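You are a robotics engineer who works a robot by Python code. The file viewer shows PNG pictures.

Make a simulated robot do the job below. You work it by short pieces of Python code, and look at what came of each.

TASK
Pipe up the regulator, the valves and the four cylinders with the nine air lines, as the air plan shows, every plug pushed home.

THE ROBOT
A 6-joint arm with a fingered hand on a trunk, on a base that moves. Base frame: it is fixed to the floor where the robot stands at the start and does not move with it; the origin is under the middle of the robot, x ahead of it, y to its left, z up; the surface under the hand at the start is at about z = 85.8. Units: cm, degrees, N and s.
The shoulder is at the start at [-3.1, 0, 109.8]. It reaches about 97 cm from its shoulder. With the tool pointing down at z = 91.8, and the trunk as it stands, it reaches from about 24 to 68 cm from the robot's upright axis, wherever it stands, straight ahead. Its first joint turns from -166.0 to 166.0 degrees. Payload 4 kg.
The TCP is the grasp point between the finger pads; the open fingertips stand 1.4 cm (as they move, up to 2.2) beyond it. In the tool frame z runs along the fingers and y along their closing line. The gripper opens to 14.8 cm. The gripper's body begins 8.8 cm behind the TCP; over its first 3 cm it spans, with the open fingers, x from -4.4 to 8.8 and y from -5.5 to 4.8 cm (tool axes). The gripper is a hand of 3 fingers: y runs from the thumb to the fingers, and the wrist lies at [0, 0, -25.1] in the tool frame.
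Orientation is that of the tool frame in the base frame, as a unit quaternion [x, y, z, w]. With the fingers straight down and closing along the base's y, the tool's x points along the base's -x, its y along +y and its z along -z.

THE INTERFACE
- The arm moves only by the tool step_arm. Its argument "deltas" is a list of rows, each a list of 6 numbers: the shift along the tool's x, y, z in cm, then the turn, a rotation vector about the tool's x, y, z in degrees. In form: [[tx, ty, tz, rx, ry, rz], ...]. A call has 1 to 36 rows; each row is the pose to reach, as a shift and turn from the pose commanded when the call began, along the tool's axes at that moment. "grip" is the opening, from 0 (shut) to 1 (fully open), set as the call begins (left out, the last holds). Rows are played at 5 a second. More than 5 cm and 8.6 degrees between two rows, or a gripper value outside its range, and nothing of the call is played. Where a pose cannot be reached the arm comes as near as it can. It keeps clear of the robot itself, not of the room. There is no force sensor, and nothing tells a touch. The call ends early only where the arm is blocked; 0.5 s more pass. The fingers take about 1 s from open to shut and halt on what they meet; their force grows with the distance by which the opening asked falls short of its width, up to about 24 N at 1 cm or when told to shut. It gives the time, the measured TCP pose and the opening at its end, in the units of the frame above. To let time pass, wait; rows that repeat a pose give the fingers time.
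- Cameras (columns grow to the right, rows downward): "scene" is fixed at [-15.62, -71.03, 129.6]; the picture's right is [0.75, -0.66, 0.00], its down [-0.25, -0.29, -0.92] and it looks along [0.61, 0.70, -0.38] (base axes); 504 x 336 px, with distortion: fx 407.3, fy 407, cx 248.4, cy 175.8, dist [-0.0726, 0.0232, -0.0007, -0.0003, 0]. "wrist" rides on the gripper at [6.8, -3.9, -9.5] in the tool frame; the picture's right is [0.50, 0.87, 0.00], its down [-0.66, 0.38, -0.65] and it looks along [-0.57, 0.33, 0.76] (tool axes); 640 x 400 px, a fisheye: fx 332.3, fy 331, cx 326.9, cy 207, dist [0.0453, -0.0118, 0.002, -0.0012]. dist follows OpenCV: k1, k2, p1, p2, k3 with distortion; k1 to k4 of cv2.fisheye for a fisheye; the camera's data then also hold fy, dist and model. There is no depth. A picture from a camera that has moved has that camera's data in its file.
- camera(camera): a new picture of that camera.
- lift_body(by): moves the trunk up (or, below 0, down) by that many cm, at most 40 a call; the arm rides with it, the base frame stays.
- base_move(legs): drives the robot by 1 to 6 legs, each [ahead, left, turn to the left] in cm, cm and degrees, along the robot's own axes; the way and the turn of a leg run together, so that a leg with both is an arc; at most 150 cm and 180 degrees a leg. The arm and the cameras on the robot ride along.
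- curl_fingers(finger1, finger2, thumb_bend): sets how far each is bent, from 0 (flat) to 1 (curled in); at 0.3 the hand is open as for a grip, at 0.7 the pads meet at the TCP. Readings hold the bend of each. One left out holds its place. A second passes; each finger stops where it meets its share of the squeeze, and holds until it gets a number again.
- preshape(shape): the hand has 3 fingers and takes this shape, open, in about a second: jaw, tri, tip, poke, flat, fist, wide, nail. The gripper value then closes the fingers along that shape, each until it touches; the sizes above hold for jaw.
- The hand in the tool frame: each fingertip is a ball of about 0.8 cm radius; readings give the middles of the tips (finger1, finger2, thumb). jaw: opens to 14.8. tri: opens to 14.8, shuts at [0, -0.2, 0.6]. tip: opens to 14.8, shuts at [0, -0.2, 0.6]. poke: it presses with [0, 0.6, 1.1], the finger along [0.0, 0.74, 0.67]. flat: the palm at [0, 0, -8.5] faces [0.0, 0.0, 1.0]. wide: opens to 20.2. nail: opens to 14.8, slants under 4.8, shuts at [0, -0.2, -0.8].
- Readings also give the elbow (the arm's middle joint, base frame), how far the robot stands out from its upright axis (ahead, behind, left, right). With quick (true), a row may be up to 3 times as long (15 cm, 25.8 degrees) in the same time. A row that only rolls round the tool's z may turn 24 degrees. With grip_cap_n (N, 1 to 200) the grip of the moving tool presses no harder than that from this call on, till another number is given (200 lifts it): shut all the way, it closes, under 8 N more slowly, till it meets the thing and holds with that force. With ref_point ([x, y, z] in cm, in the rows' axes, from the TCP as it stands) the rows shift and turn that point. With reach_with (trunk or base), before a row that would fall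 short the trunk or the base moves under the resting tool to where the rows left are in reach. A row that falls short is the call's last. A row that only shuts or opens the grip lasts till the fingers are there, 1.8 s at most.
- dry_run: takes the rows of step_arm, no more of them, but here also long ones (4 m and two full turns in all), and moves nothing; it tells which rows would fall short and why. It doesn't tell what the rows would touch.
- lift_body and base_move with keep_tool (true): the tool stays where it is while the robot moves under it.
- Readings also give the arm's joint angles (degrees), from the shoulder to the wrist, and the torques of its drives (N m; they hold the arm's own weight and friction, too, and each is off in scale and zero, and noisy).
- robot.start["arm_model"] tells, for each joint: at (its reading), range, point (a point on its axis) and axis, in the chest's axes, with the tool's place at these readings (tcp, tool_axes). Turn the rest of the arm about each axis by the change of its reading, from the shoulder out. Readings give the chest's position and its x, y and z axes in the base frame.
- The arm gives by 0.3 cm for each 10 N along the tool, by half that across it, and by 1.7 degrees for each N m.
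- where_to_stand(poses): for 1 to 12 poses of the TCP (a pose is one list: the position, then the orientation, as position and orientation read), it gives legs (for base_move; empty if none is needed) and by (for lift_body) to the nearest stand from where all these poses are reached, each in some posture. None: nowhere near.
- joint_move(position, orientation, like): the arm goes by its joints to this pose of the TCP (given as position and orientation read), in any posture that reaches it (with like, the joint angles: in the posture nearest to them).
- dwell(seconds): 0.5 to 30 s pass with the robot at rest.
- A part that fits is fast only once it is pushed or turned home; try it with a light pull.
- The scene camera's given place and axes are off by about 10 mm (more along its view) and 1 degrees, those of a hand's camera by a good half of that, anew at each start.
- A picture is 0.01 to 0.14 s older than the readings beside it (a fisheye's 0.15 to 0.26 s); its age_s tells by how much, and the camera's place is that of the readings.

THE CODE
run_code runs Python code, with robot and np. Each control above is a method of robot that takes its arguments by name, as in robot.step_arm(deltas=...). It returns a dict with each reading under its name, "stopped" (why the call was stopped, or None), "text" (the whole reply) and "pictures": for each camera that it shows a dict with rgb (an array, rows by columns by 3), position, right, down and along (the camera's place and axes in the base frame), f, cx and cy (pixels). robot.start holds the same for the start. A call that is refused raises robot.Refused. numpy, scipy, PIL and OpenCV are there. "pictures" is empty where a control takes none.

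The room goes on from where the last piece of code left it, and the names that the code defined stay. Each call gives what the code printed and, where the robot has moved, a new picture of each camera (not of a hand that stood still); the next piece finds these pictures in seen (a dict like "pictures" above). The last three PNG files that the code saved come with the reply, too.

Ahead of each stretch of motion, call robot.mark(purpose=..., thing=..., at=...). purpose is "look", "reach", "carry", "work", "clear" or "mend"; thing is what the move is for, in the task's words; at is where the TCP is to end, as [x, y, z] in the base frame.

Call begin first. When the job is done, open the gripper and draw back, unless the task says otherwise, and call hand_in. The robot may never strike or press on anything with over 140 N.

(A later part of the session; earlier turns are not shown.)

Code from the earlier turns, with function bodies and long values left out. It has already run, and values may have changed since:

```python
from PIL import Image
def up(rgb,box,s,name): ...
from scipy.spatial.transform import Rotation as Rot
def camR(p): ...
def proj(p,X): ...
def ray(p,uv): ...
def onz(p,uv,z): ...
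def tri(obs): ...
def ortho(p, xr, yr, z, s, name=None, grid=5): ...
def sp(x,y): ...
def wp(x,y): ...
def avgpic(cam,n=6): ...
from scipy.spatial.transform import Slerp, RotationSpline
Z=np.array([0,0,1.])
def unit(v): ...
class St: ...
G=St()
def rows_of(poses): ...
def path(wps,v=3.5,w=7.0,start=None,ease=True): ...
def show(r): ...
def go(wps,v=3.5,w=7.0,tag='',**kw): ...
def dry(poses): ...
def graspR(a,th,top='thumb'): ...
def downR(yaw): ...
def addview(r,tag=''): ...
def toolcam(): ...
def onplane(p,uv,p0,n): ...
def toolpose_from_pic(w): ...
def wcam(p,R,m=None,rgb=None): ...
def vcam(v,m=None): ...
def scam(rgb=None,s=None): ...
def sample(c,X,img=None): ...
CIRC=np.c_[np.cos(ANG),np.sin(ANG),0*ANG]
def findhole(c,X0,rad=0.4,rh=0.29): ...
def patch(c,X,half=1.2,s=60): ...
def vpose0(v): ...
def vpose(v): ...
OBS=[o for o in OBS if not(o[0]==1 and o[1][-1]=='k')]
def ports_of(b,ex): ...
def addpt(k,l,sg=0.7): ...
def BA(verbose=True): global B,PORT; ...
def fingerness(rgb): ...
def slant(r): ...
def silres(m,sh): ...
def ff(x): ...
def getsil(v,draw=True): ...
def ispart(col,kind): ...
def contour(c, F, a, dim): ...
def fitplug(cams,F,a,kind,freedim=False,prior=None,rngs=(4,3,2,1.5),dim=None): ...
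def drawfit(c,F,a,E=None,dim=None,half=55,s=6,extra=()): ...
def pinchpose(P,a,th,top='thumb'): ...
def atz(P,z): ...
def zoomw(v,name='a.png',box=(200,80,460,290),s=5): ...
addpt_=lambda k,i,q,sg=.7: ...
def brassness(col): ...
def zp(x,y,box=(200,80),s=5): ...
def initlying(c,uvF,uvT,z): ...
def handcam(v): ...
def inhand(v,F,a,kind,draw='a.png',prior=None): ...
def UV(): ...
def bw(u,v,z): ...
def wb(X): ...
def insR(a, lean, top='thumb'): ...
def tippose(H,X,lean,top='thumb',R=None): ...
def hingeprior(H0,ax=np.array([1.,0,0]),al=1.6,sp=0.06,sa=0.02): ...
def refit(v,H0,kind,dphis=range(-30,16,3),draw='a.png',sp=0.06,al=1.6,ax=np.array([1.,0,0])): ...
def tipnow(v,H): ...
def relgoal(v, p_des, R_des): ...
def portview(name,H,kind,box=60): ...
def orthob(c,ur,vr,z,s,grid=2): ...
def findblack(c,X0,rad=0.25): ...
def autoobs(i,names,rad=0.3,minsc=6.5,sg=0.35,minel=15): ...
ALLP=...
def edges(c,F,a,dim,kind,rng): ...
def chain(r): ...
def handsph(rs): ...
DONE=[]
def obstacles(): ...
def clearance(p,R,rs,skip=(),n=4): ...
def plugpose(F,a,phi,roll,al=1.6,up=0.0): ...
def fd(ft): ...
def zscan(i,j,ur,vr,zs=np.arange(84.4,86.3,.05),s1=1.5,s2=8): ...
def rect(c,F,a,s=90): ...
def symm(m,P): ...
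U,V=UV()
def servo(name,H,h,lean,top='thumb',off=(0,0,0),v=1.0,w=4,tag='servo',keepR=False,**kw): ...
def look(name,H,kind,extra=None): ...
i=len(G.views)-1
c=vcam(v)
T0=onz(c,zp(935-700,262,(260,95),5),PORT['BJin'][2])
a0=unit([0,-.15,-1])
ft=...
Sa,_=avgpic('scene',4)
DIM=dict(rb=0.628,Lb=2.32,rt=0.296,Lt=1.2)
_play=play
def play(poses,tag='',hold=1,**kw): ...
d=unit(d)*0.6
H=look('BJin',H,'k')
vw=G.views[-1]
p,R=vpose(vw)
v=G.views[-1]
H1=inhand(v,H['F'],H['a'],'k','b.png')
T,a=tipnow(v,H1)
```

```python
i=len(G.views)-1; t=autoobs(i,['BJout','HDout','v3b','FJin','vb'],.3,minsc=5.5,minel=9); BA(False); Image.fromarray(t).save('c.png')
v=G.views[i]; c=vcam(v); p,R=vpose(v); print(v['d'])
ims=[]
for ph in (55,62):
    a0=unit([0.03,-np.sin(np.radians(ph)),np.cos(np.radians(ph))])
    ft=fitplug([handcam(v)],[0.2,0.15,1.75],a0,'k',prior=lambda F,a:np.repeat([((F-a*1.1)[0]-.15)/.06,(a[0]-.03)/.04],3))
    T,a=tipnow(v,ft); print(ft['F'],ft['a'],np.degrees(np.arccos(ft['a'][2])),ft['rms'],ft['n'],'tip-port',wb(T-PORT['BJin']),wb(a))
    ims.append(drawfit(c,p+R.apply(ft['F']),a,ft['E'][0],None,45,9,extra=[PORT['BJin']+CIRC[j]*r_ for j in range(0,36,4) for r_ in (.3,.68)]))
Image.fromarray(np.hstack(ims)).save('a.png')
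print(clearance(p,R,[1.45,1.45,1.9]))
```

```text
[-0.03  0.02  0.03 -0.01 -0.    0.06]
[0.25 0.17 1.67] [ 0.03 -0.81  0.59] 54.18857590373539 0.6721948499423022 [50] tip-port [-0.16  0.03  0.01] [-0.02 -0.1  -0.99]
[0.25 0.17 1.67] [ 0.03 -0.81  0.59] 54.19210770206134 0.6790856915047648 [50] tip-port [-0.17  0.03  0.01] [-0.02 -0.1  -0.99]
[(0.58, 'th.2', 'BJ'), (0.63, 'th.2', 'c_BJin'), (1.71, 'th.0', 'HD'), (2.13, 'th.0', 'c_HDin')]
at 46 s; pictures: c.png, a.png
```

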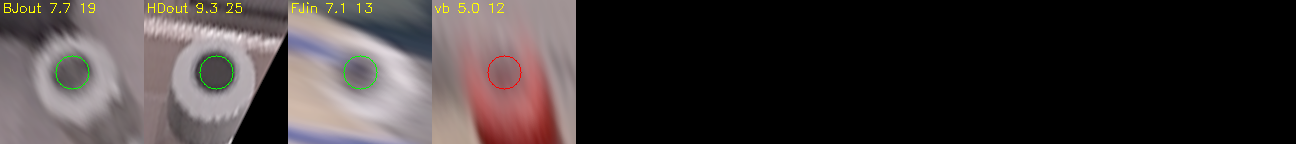

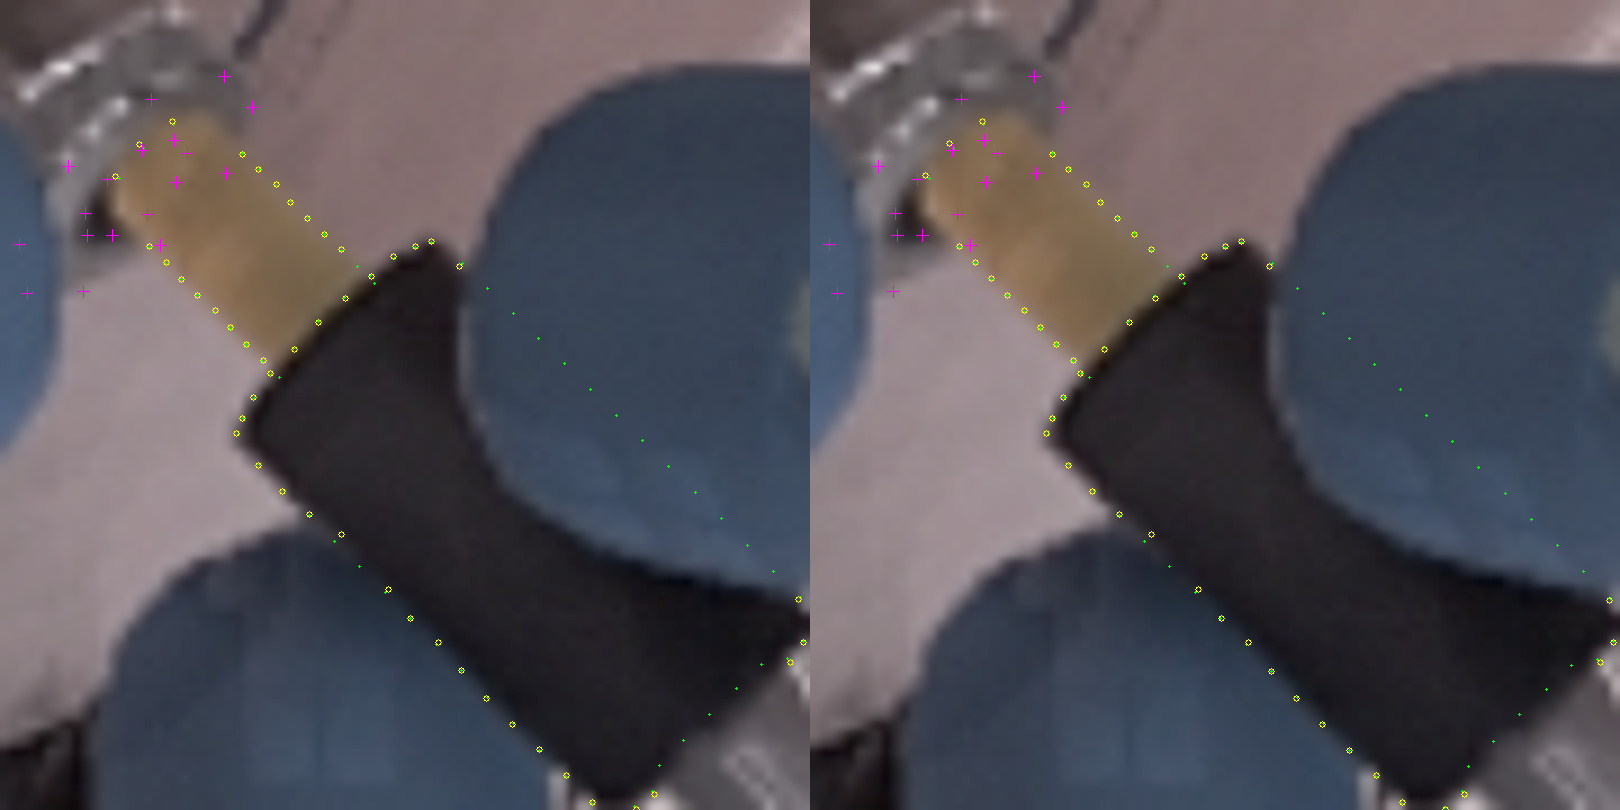

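```python
H=ft
def hfit(v,H,kind,xoff=0.1,draw='b.png'):
    t=v['tips']; xm=(t[0][0]+t[1][0])/2+xoff; ch=handcam(v); best=None
    for ds in (-.3,-.15,0,.15):
        F0=H['F']+H['a']*ds; al=float(np.clip(-((t[0]+t[1])/2-F0)@H['a'],.8,2))
        ft=fitplug([ch],F0,H['a'],kind,prior=lambda F,a:np.repeat([((F-a*al)[0]-xm)/.12,(a[0]-H['a'][0])/.06],2),rngs=(3.5,2.5,1.5))
        sc=ft['n'][0]/(0.5+ft['rms'])
        if best is None or sc>best[0]: best=(sc,ft)
    ft=best[1]; mid=(t[0]+t[1])/2; d=mid-ft['F']; upv=unit(np.cross([1,0,0],ft['a']))
    print('in hand F',ft['F'],'a',ft['a'],'phi %.1f'%np.degrees(np.arccos(ft['a'][2])),ft['n'],'rms %.2f'%ft['rms'],'| along %.2f up %.2f'%(d@ft['a'],d@upv))
    return ft
def portview(name,H,kind,box=45):
    v=G.views[-1]; c=vcam(v); T,a=tipnow(v,H)
    print('tip-port (u,v,z)',wb(T-PORT[name]),'axis',wb(a),'tilt %.1f'%np.degrees(np.arccos(-a[2])))
    p,R=vpose(v); im=drawfit(c,p+R.apply(H['F']+H['a']*.6),a,None,dict(rb=.001,Lb=.3,rt=.001,Lt=.4),box,9)
    im2=drawfit(c,p+R.apply(H['F']),a,H['E'][0] if 'E' in H else None,None,box,9,extra=[PORT[name]+CIRC[j]*r_ for j in range(0,36,4) for r_ in (.3,)])
    Image.fromarray(np.hstack([im,im2])).save('a.png'); return T
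def look(name,H,kind):
    i=len(G.views)-1; t=autoobs(i,[k for k in ALLP if k not in DONE],.25,minel=12); BA(False); Image.fromarray(t).save('c.png')
    H=hfit(G.views[i],H,kind); portview(name,H,kind); return H
vw=G.views[-1]; p,R=tippose(H,PORT['BJin']+Z*0.3,-V)
g=relgoal(vw,p,R); r=go([(G.p+Z*.3,G.R),g],v=.3,w=2.5,tag='servo')
H=look('BJin',H,'k')
```

```text
t 47.5 pos [37.18, -8.32, 93.02] err [-0.06 -0.15 -0.04] rot err [-0.08  0.03 -0.14] gap 1.61 stopped None
  tips [[1.28, 0.89, 0.68], [-1.15, 0.73, 0.9], [0.05, -1.91, 0.58]] bend [0.65, 0.66, 0.64] 
  q [38.2, 31.3, 0.0, 114.9, 56.1, 72.0, -159.2] tau [1.56, -17.6, -0.08, -3.98, 0.22, 0.8, 0.07]
in hand F [ 0.44 -0.07  1.5 ] a [ 0.08 -0.85  0.51] phi 59.0 [56] rms 1.05 | along -1.15 up 0.16
tip-port (u,v,z) [-0.27 -0.39  0.11] axis [-0.05 -0.08 -1.  ] tilt 5.5
at 48 s; pictures: scene, wrist, c.png, a.png
```

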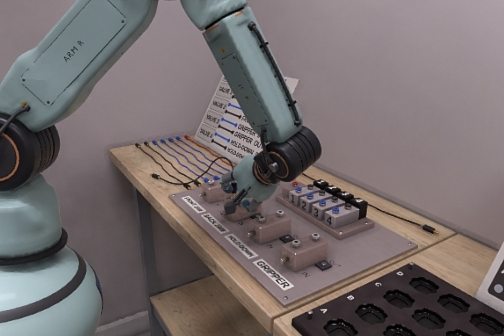

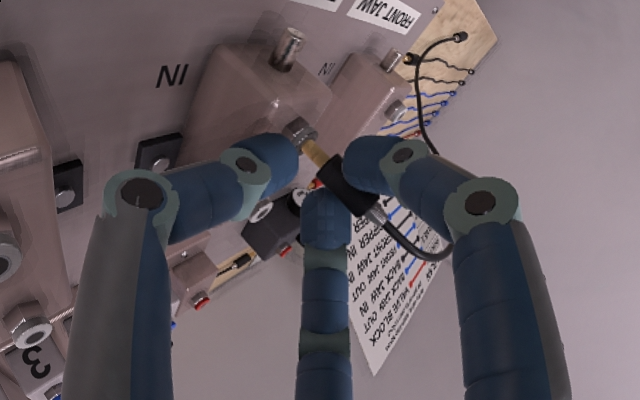

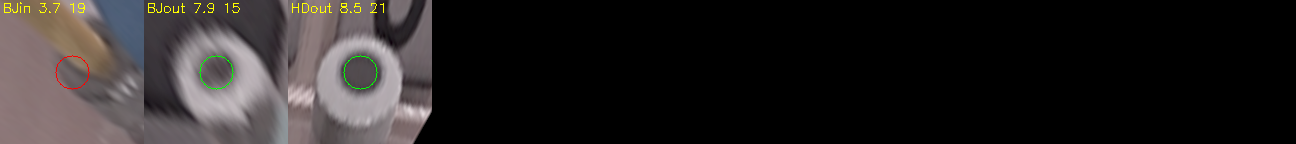

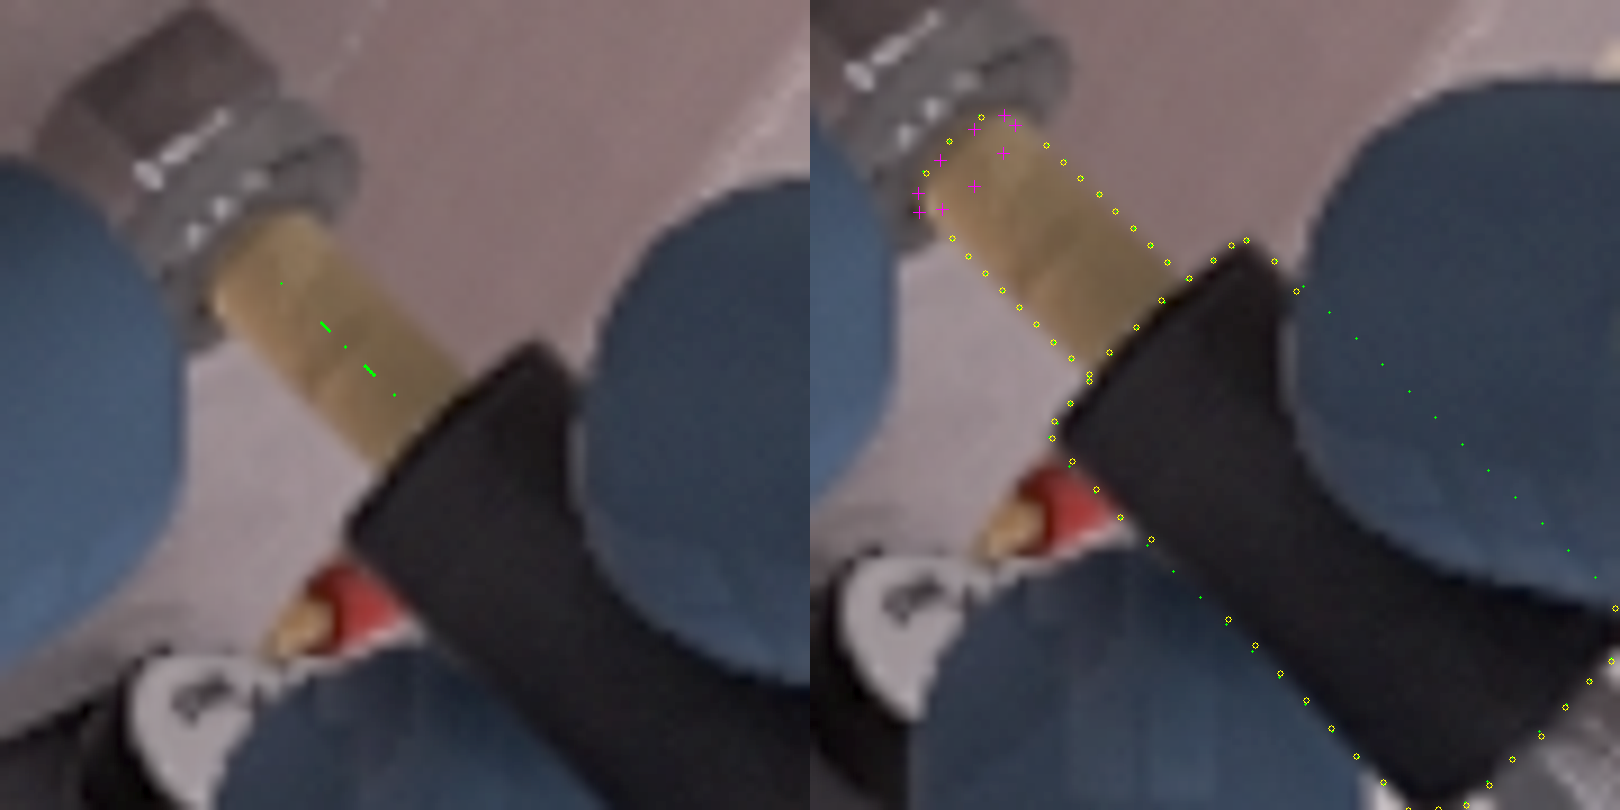

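```python
d=U*.1+V*.2
r=go([(G.p+d+Z*.08,G.R),(G.p+d-Z*.4,G.R)],v=.22,tag='in')
H1=look('BJin',H,'k')
```

```text
t 49.0 pos [37.37, -7.95, 92.73] err [0.   0.04 0.07] rot err [-0.08 -0.02 -0.29] gap 1.64 stopped None
  tips [[1.28, 0.89, 0.68], [-1.0, 0.8, 0.86], [0.05, -1.91, 0.58]] bend [0.65, 0.66, 0.64] 
  q [37.9, 31.7, 0.0, 114.7, 56.5, 71.7, -159.3] tau [1.67, -17.43, 0.04, -3.33, 0.08, 0.41, 0.04]
in hand F [0.42 0.   1.5 ] a [ 0.07 -0.86  0.5 ] phi 60.2 [50] rms 0.62 | along -1.11 up 0.21
tip-port (u,v,z) [-0.11 -0.15 -0.14] axis [-0.04 -0.1  -0.99] tilt 6.4
at 49 s; pictures: scene, wrist, c.png, a.png
```

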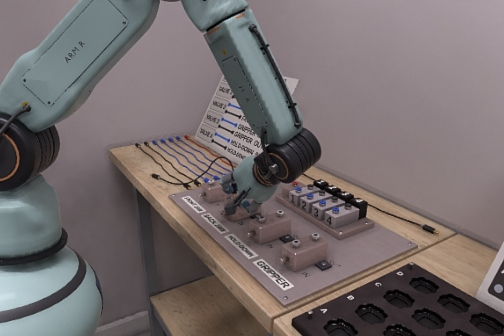

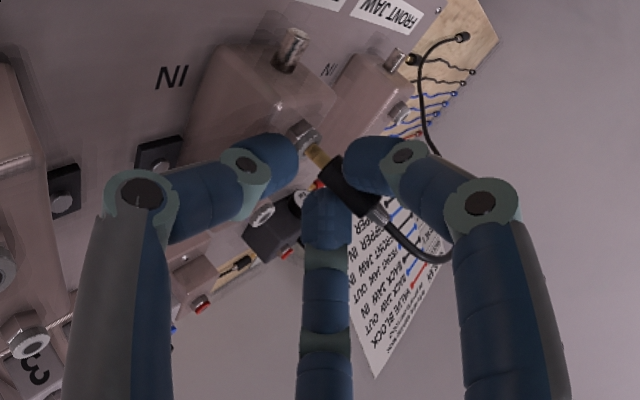

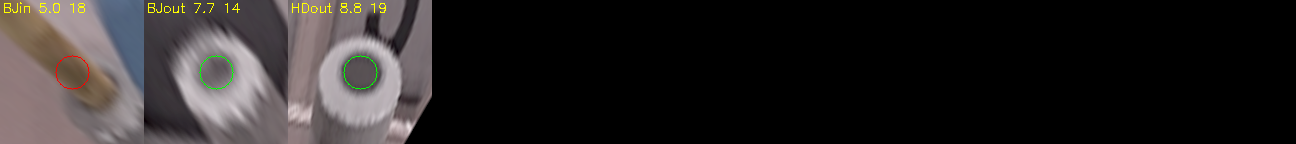

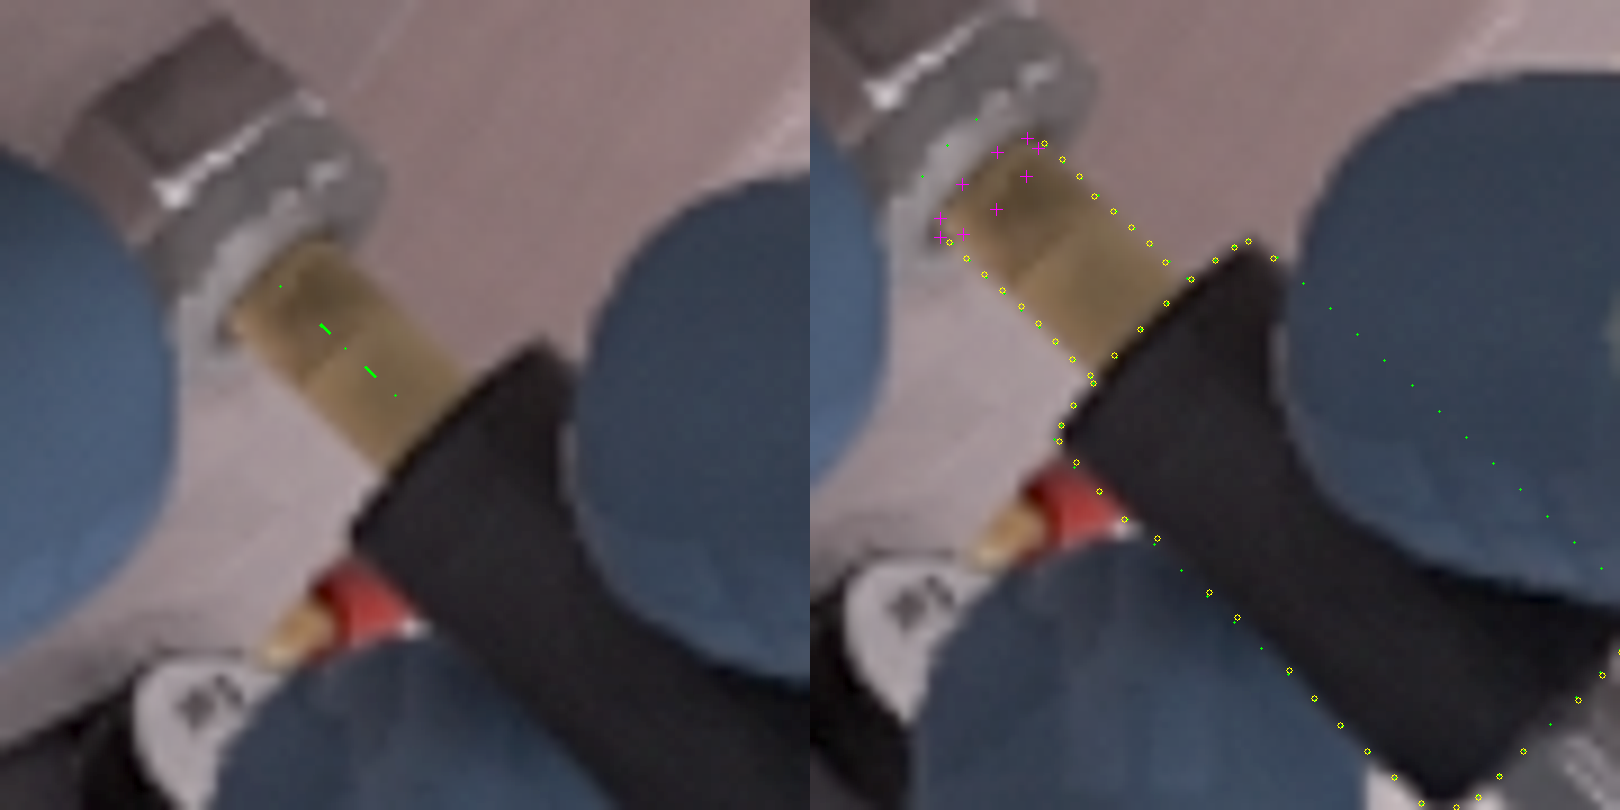

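```python
PM=np.array([0.1,0.85,0.78])
def about(dang,shift,P=PM):
    R2=G.R*Rot.from_rotvec([np.radians(dang),0,0]); return G.p+G.R.apply(P)+np.asarray(shift)-R2.apply(P),R2
print(about(-10,[0,0,0])[1].apply(Z),G.R.apply(Z))
def arc(dang,shift,n,P=PM): return [about(dang*t,np.asarray(shift)*t,P) for t in np.linspace(0,1,n+1)[1:]]
sg=1 if about(10,[0,0,0])[1].apply(Z)[2]<G.R.apply(Z)[2] else -1; print(sg)
r=play(arc(sg*12,-Z*.45-V*.1,4),tag='in2')
H1['a']=Rot.from_rotvec([-sg*np.radians(15),0,0]).apply(H1['a']); H1['F']=PM+H1['a']*1.1
H1=look('BJin',H1,'k')
```

```text
[ 0.2   0.88 -0.44] [ 0.19  0.79 -0.59]
1
t 50.2 pos [37.44, -8.22, 92.49] err [ 0.1  -0.11  0.04] rot err [ 0.04 -0.08 -0.27] gap 1.7 stopped None
  tips [[1.3, 0.99, 0.72], [-1.0, 0.8, 0.86], [0.05, -1.91, 0.58]] bend [0.65, 0.66, 0.64] 
  q [34.5, 25.4, 0.0, 117.7, 52.3, 61.1, -153.1] tau [0.82, -16.27, 0.27, -3.52, -0.01, 0.01, 0.08]
in hand F [0.29 0.06 0.88] a [ 0.07 -0.81  0.58] phi 54.8 [6] rms 0.12 | along -0.74 up -0.41
tip-port (u,v,z) [-0.04 -1.04 -0.06] axis [-0.04 -0.21 -0.98] tilt 12.2
at 50 s; pictures: scene, wrist, c.png, a.png
```

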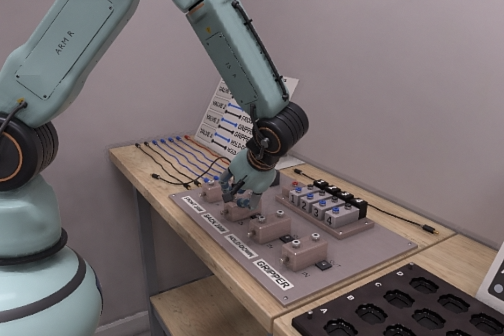

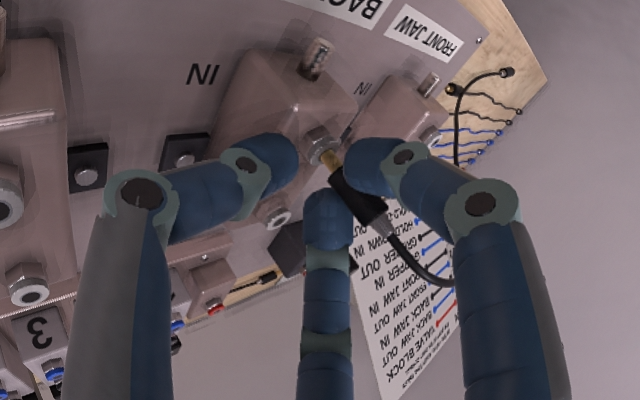

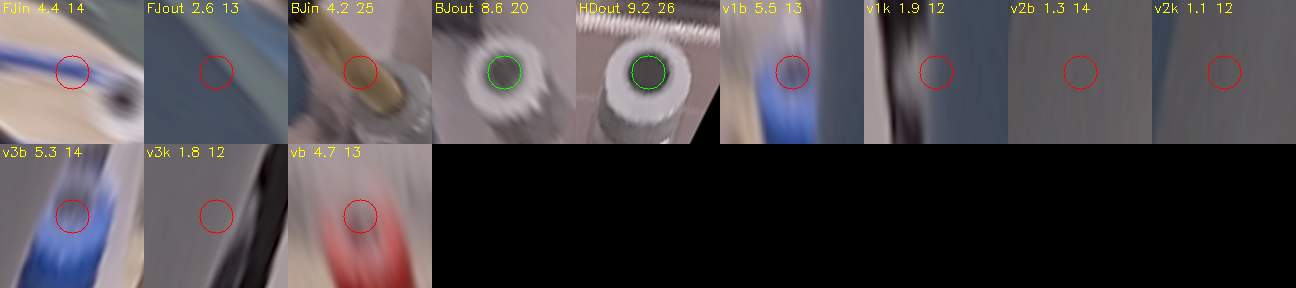

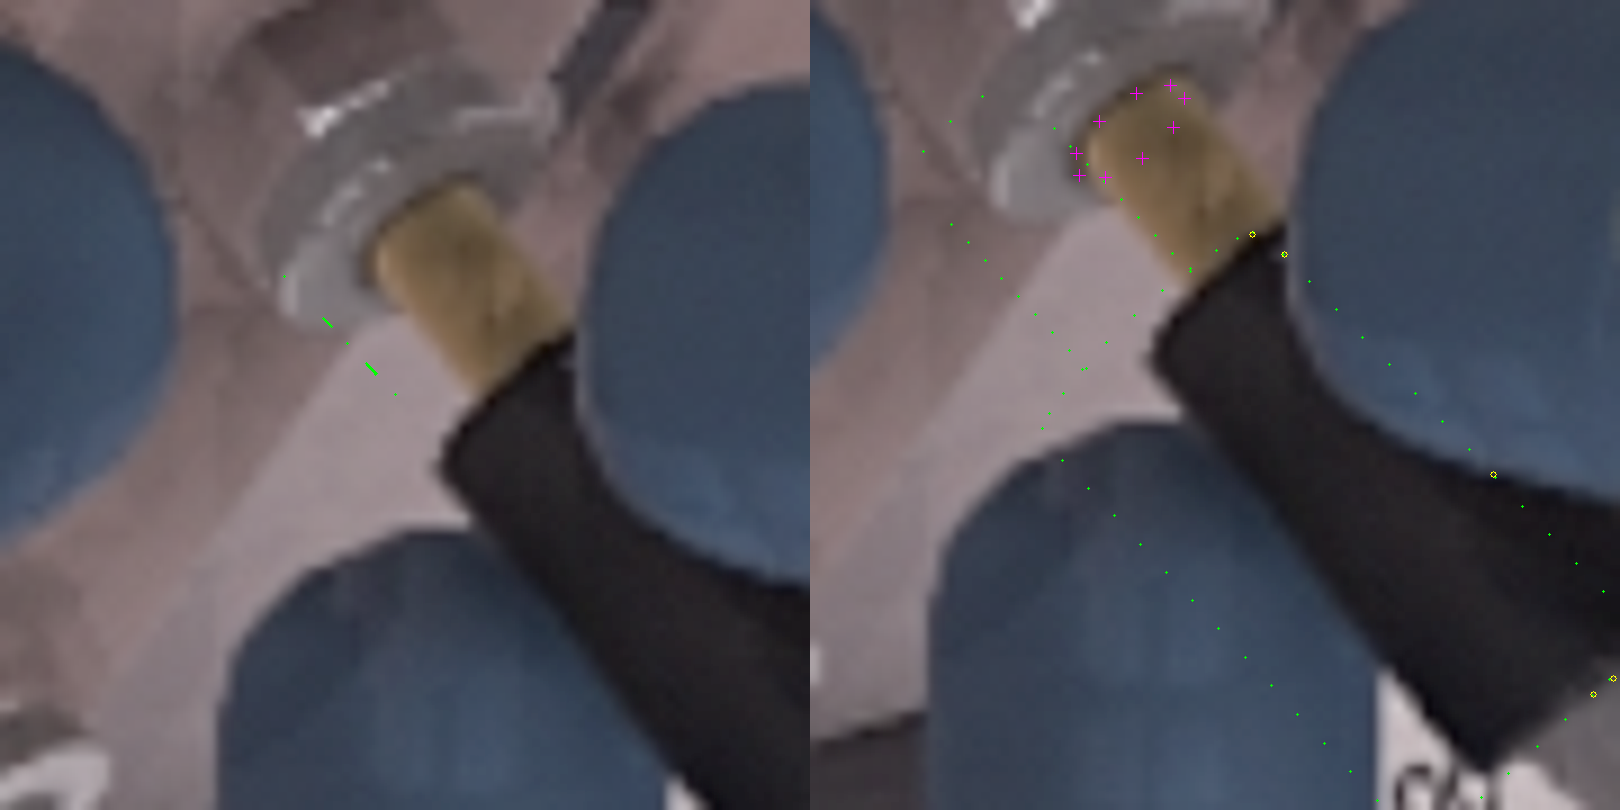

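```python
def portfit(name,kind,dep0=(0.1,0.3,0.6,0.9,1.15),i=-1,draw=True,a0=-Z):
    v=G.views[i]; c=vcam(v); P=PORT[name]; best=None
    def pr(F,a):
        s=(P[2]-F[2])/a[2]; q=F+a*s-P; return np.repeat(q[:2]/.05,3)
    for d0 in dep0:
        ft=fitplug([c],P-a0*(DIM['Lt']-d0),a0,kind,prior=pr,rngs=(3.5,2.5,1.5),dim=dict(DIM,Lt=max(DIM['Lt']-d0-.05,.36)))
        sc=ft['n'][0]/(0.5+ft['rms'])
        if best is None or sc>best[0]: best=(sc,ft)
    ft=best[1]; p,R=vpose(v); gap=(P[2]-ft['F'][2])/ft['a'][2]
    print('gap %.2f'%gap,'axis',wb(ft['a']),'tilt %.1f'%np.degrees(np.arccos(-ft['a'][2])),'at port',wb(ft['F']+ft['a']*gap-P)[:2],ft['n'],'rms %.2f'%ft['rms'],'sd',ft['sd'],'| tool F',R.inv().apply(ft['F']-p),R.inv().apply(ft['a']))
    if draw: Image.fromarray(drawfit(c,ft['F'],ft['a'],ft['E'][0],ft['dim'],55,8,extra=[P+CIRC[j]*.3 for j in range(0,36,4)])).save('a.png')
    ft['gap']=gap; return ft
portfit('BJin','k',i=-2,draw=False)
ft=portfit('BJin','k')
v=G.views[-1]; p,R=vpose(v); print('tips rel port',[wb(p+R.apply(t)-PORT['BJin']) for t in v['tips']])
Sa,_=avgpic('scene',4); up(Sa['rgb'],(195,145,275,225),12,'b.png')
```

```text
gap 0.29 axis [-0.13 -0.24 -0.96] tilt 15.9 at port [-0.01  0.01] [32] rms 0.23 sd [0.02 0.02 0.04 0.08 0.08] | tool F [ 0.36 -0.57  2.05] [ 0.15 -0.92  0.36]
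gap 0.91 axis [-0.07 -0.09 -0.99] tilt 6.5 at port [-0.03  0.03] [42] rms 0.53 sd [0.02 0.02 0.01 0.01 0.01] | tool F [0.33 0.59 1.64] [ 0.1  -0.74  0.66]
tips rel port [array([-0.99, -0.16,  1.82]), array([ 1.31, -0.32,  1.67]), array([ 0.22, -2.45,  0.  ])]
at 50 s; pictures: a.png, b.png
```

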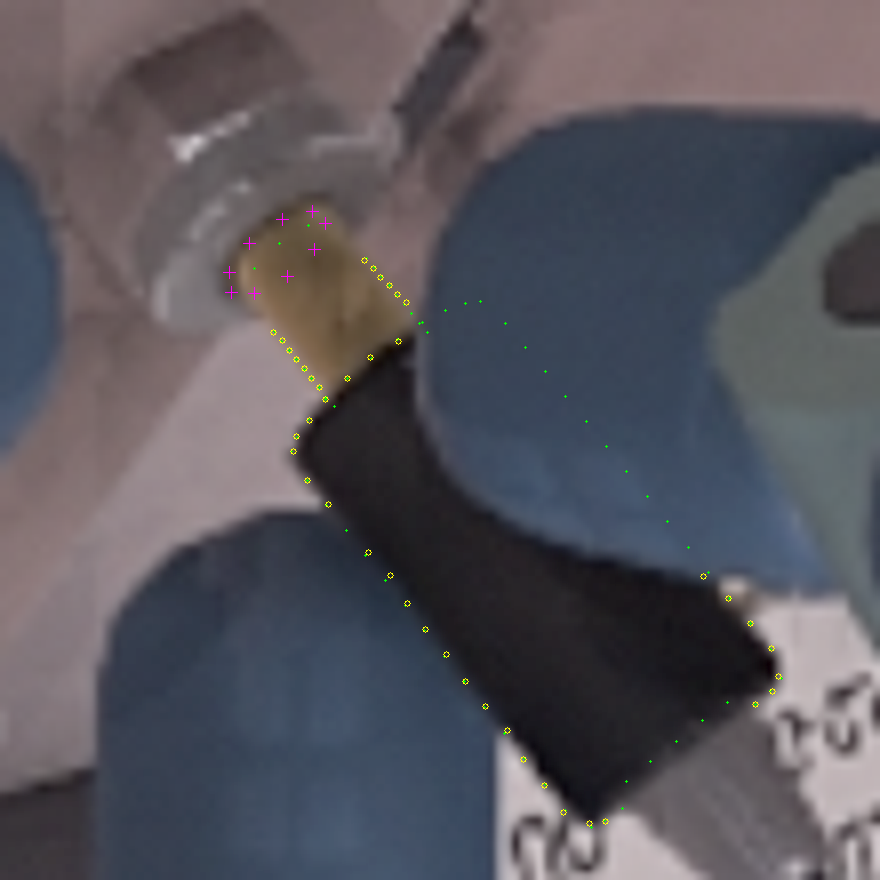

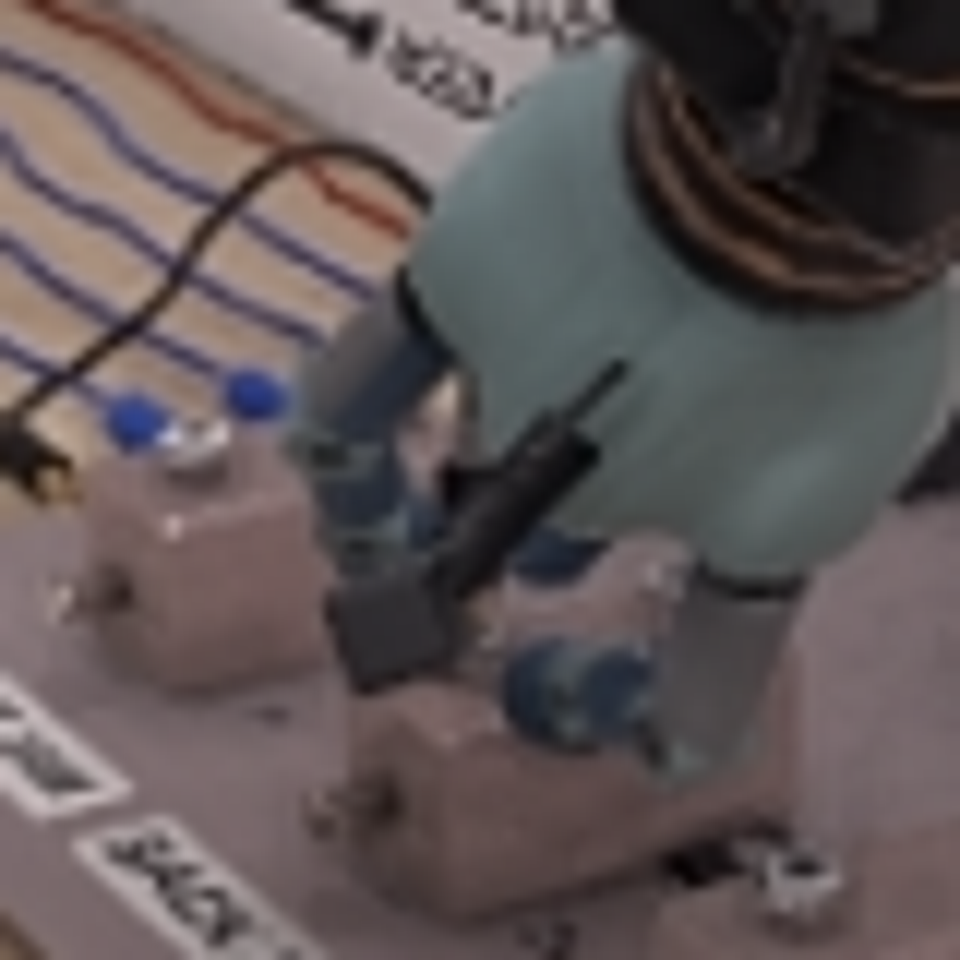

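```python
r=go([(G.p-U*.2-V*.2-Z*.1,G.R)],v=.15,tag='straighten')
i=len(G.views)-1; t=autoobs(i,['BJout','HDout'],.3,minsc=5.5,minel=9); BA(False)
ft=portfit('BJin','k')
v=G.views[-1]; p,R=vpose(v); print('tips rel port',[wb(p+R.apply(t)-PORT['BJin']) for t in v['tips']])
```

```text
t 51.4 pos [37.06, -8.5, 92.39] err [-0.05 -0.22  0.04] rot err [ 0.14 -0.13 -0.16] gap 1.54 stopped None
  tips [[1.22, 0.91, 0.67], [-0.91, 0.8, 1.01], [0.05, -1.91, 0.58]] bend [0.66, 0.66, 0.64] 
  q [34.9, 25.4, 0.0, 118.1, 52.3, 61.1, -153.7] tau [1.57, -15.93, -0.03, -3.16, -0.15, 0.59, 0.08]
gap 0.88 axis [ 0.01 -0.12 -0.99] tilt 7.0 at port [-0.02 -0.  ] [37] rms 0.70 sd [0.02 0.02 0.01 0.01 0.01] | tool F [0.18 0.89 1.72] [ 0.02 -0.76  0.65]
tips rel port [array([-1.13, -0.54,  1.64]), array([ 1.01, -0.49,  1.39]), array([ 0.01, -2.74, -0.14])]
at 51 s; pictures: scene, wrist, a.png
```

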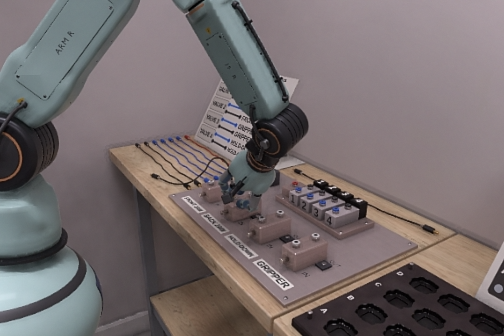

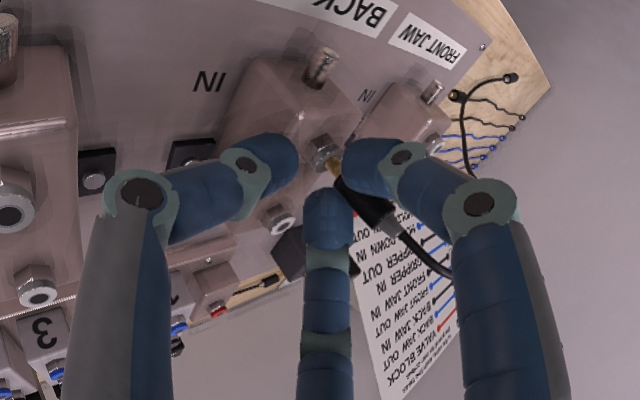

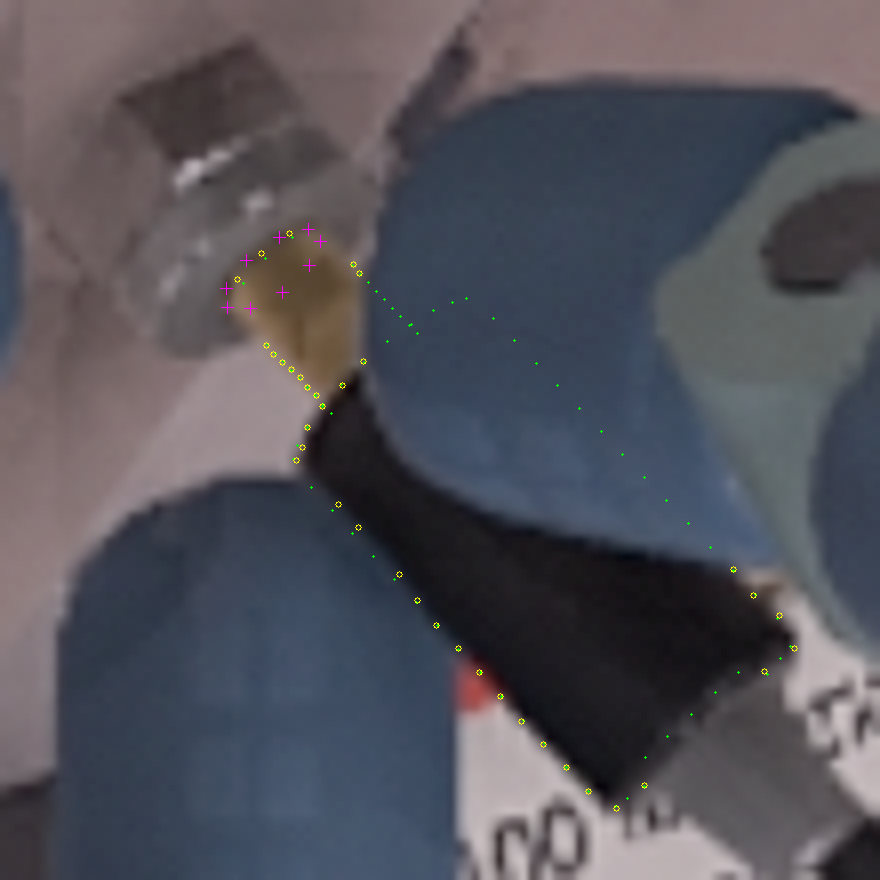

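```python
robot.mark(purpose='reach',thing='black air line, first plug: three-finger grip for pushing home',at=list(map(float,np.round(PORT['BJin']+Z*3.2,1))))
r=robot.curl_fingers(finger1=0.62,finger2=0.62,thumb_bend=0.625); show(r)
r=robot.dwell(seconds=0.5); v=addview(r,'released')
ft=portfit('BJin','k')
```

```text
t 52.6 pos [37.05, -8.46, 92.35] err [-0.06 -0.18  0.  ] rot err [ 0.05 -0.01 -0.13] gap 2.5 stopped None
  tips [[2.0, 1.17, 0.63], [-1.95, 1.11, 0.79], [-0.03, -2.34, 0.57]] bend [0.62, 0.62, 0.62] 
  q [34.8, 25.4, 0.0, 118.1, 52.3, 61.0, -153.7] tau [1.51, -16.79, -0.03, -4.13, 0.25, 0.48, 0.07]
gap 0.93 axis [ 0.05 -0.14 -0.99] tilt 8.7 at port [-0.02  0.01] [57] rms 0.62 sd [0.02 0.02 0.01 0.01 0.01] | tool F [0.21 0.92 1.67] [-0.02 -0.77  0.64]
at 53 s; pictures: scene, wrist, a.png
```

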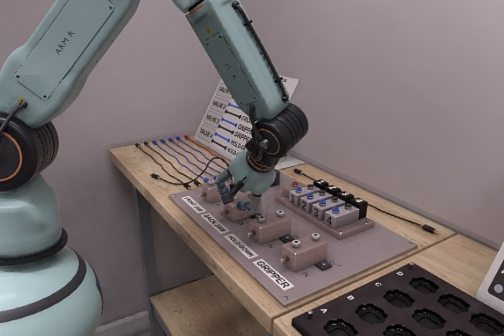

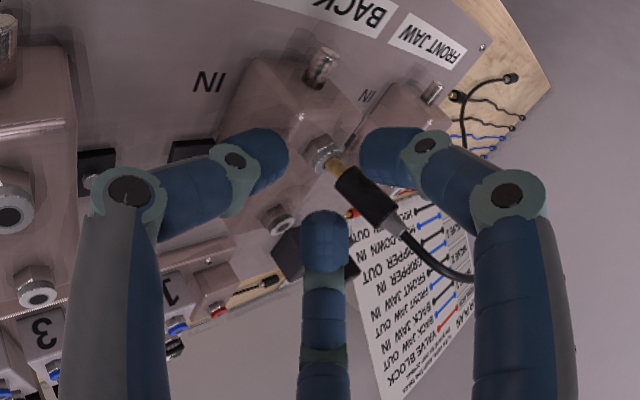

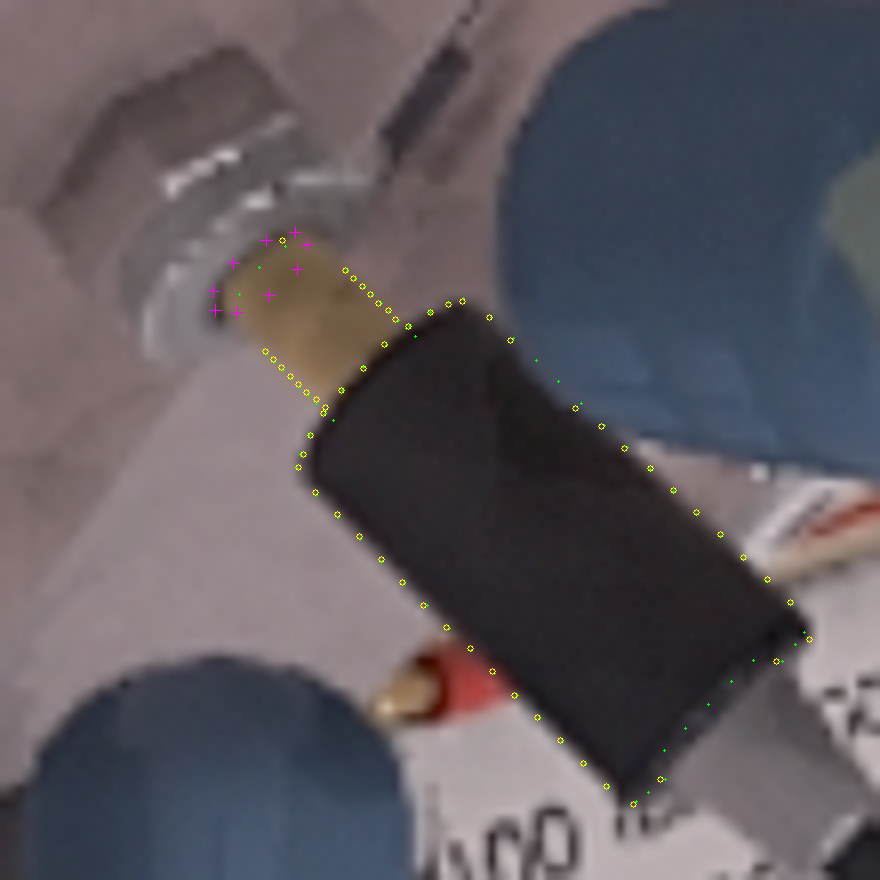

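```python
def vertR(lean,top='thumb'): return insR([0,0,1.],lean,top)
Rv=vertR(-V); pv=PORT['BJin']+Z*3.15+V*.08
Rm_=Slerp([0,1],Rot.concatenate([G.R,Rv]))(.5)
pm=(G.p+G.R.apply([0,0,.6])+pv-Z*.6)/2-Rm_.apply([0,0,.6])
r=go([(pm,Rm_),(pv,Rv)],v=1,w=6,tag='chuckpre')
i=len(G.views)-1; t=autoobs(i,[k for k in ALLP if k!='BJin'],.3); BA(False); Image.fromarray(t).save('c.png')
ft=portfit('BJin','k',a0=ft['a'])
v=G.views[-1]; p,R=vpose(v); print('tcp rel port',wb(p-PORT['BJin']))
```

```text
t 55.2 pos [37.43, -6.75, 93.94] err [ 0.06 -0.15  0.03] rot err [ 0.01  0.11 -0.25] gap 2.51 stopped None
  tips [[2.0, 1.17, 0.63], [-2.04, 1.26, 0.57], [-0.03, -2.34, 0.57]] bend [0.62, 0.62, 0.62] 
  q [9.8, 11.6, 0.0, 121.1, 2.5, 38.8, -92.0] tau [0.59, -14.01, -0.22, -5.56, -0.11, -0.03, 0.05]
gap 0.75 axis [ 0.03 -0.17 -0.99] tilt 9.9 at port [0.   0.12] [45] rms 1.11 sd [0.02 0.01 0.04 0.01 0.01] | tool F [-0.05  0.13  2.37] [-0.03 -0.17  0.98]
tcp rel port [-0.06  0.1   3.11]
at 55 s; pictures: scene, wrist, c.png, a.png
```

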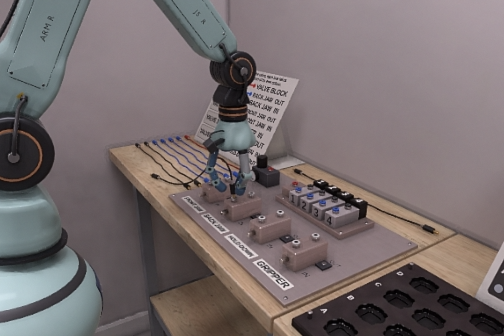

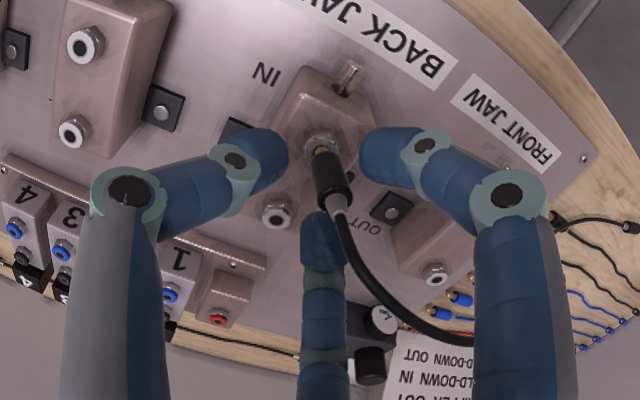

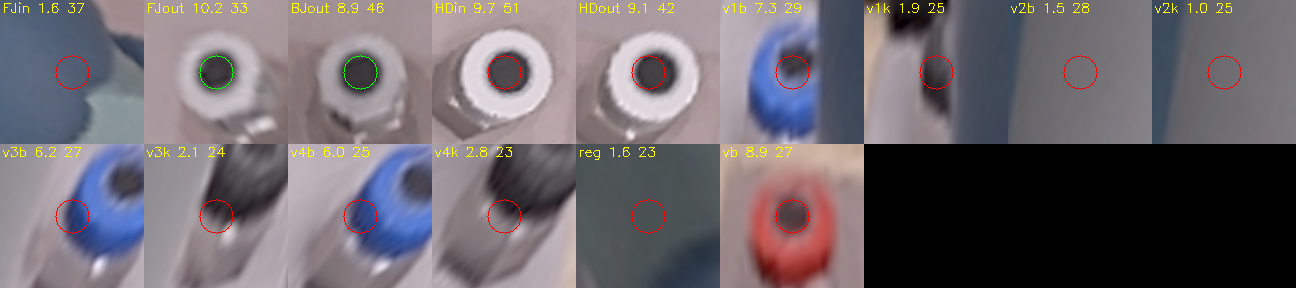

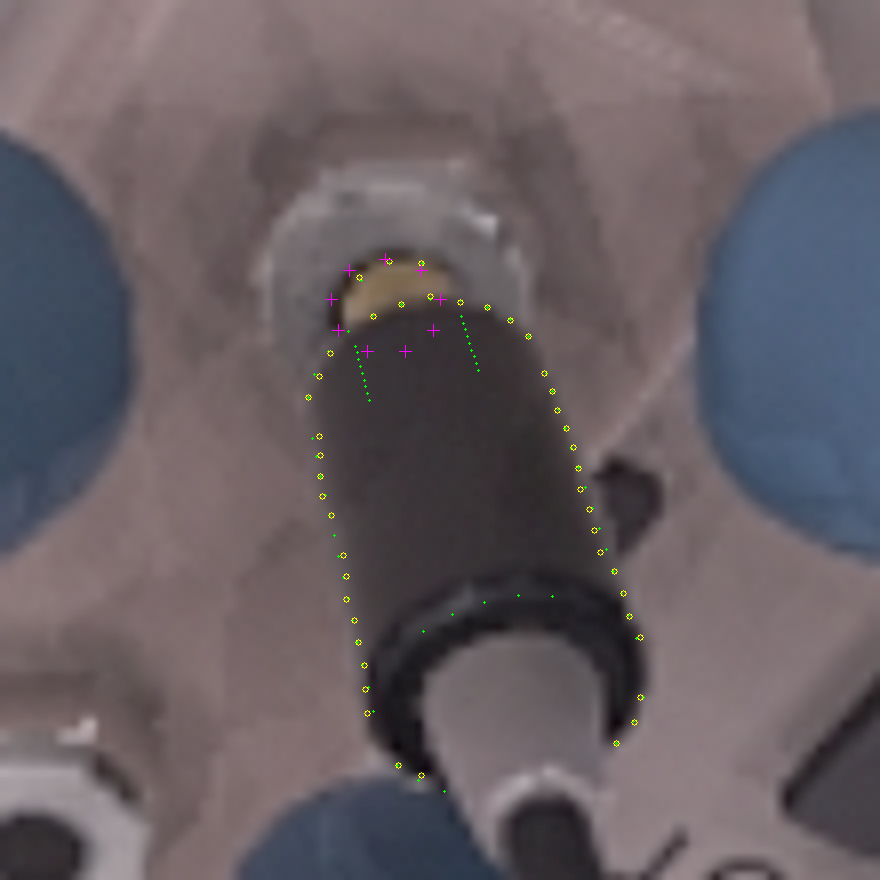

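```python
OBS[:]=[o for o in OBS if o[0]!=len(G.views)-1]; G.views[-1]['d']=np.zeros(6); BA(False)
def play(poses,tag='',hold=2,**kw): return _play(poses+[poses[-1]]*hold,tag,**kw)
robot.mark(purpose='work',thing='push the black plug home in BACK JAW IN',at=list(map(float,np.round(PORT['BJin']+Z*2.2,1))))
r=play([(G.p-V*.05,G.R)],hold=6,grip=0,tag='chuck')
zoomw(G.views[-1],'a.png',(250,100,410,260),6)
```

```text
t 57.8 pos [37.39, -6.75, 93.9] err [ 0.03 -0.1  -0.01] rot err [ 0.26  0.32 -0.13] gap 0.7 stopped None
  tips [[0.91, 0.52, 0.6], [-1.06, 0.57, 0.62], [0.03, -0.86, 0.49]] bend [0.68, 0.68, 0.68] 
  q [9.9, 11.6, 0.0, 121.1, 2.7, 38.8, -92.2] tau [1.0, -14.49, 0.0, -5.44, -0.25, -0.11, 0.05]
at 58 s; pictures: scene, wrist, a.png
```

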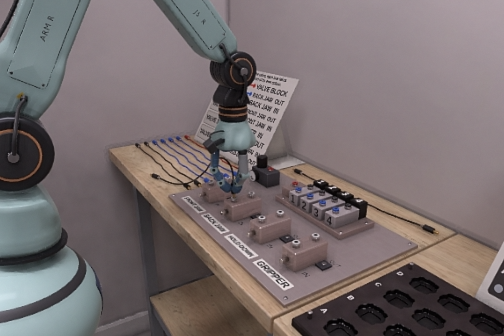

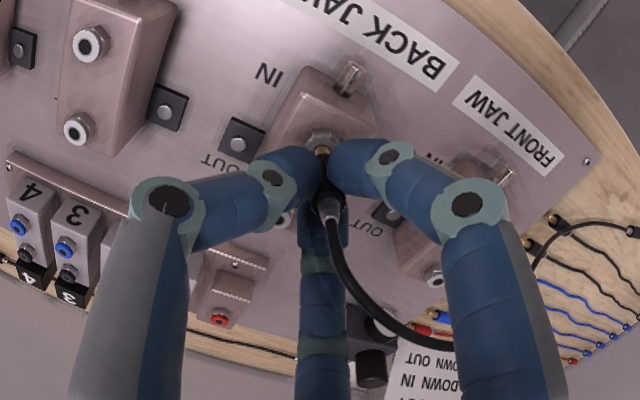

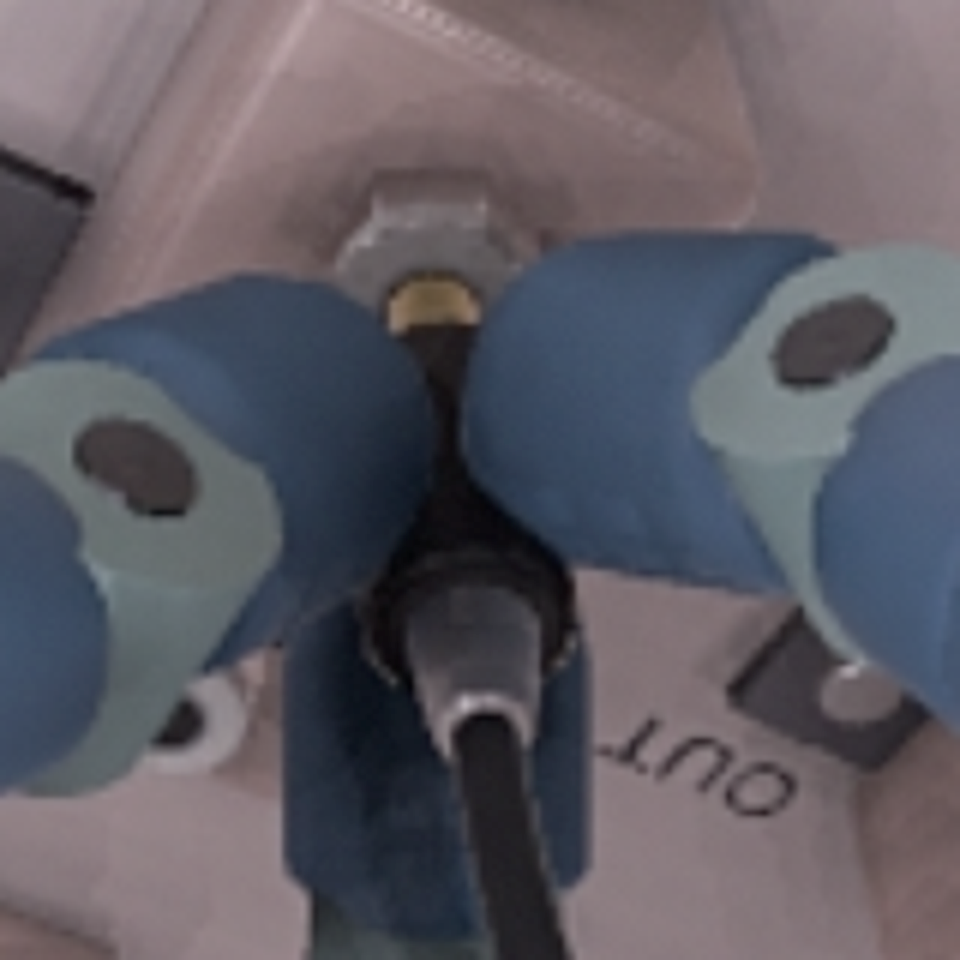

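```python
AM=robot.start['arm_model']
def jac(r):
    q=np.array(r['joint angles']); q0=np.array(AM['at']); Rm=np.eye(3); t=np.zeros(3); ax=[];pt=[]
    for j in range(7):
        a=np.array(AM['axis'][j]); o=np.array(AM['point'][j]); ax.append(Rm@a); pt.append(Rm@o+t)
        if np.linalg.norm(a)>.5:
            Rj=Rot.from_rotvec(unit(a)*np.radians(q[j]-q0[j])).as_matrix(); t=Rm@(o-Rj@o)+t; Rm=Rm@Rj
    tcp=Rm@np.array(AM['tcp'])+t; C=np.array(r['chest axes']).T
    return np.array([C@np.cross(a,tcp-o)/100 for a,o in zip(ax,pt)])
def force(r,r0):
    J=jac(r); dt=np.array(r['joint torques'])-np.array(r0['joint torques']); w=1/np.array([.6,.7,1,.45,.12,.12,.1])
    f=np.linalg.lstsq(J*w[:,None],-dt*w,rcond=None)[0]; return wb(f)
rfree=G.r
r=go([(G.p-Z*.6,G.R)],v=.25,tag='push'); print('force on hand',force(r,rfree))
zoomw(G.views[-1],'a.png',(250,100,410,260),6)
```

```text
t 59.1 pos [37.35, -6.58, 93.41] err [-0.01  0.07  0.1 ] rot err [ 0.25  0.21 -0.13] gap 0.71 stopped None
  tips [[0.91, 0.52, 0.6], [-1.06, 0.57, 0.62], [0.0, -0.89, 0.4]] bend [0.68, 0.68, 0.68] 
  q [9.9, 12.1, 0.0, 121.3, 2.7, 38.1, -92.3] tau [0.66, -11.21, -0.07, -4.0, -0.07, -0.11, -0.02]
force on hand [-0.13 -1.05  7.23]
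at 59 s; pictures: scene, wrist, a.png
```

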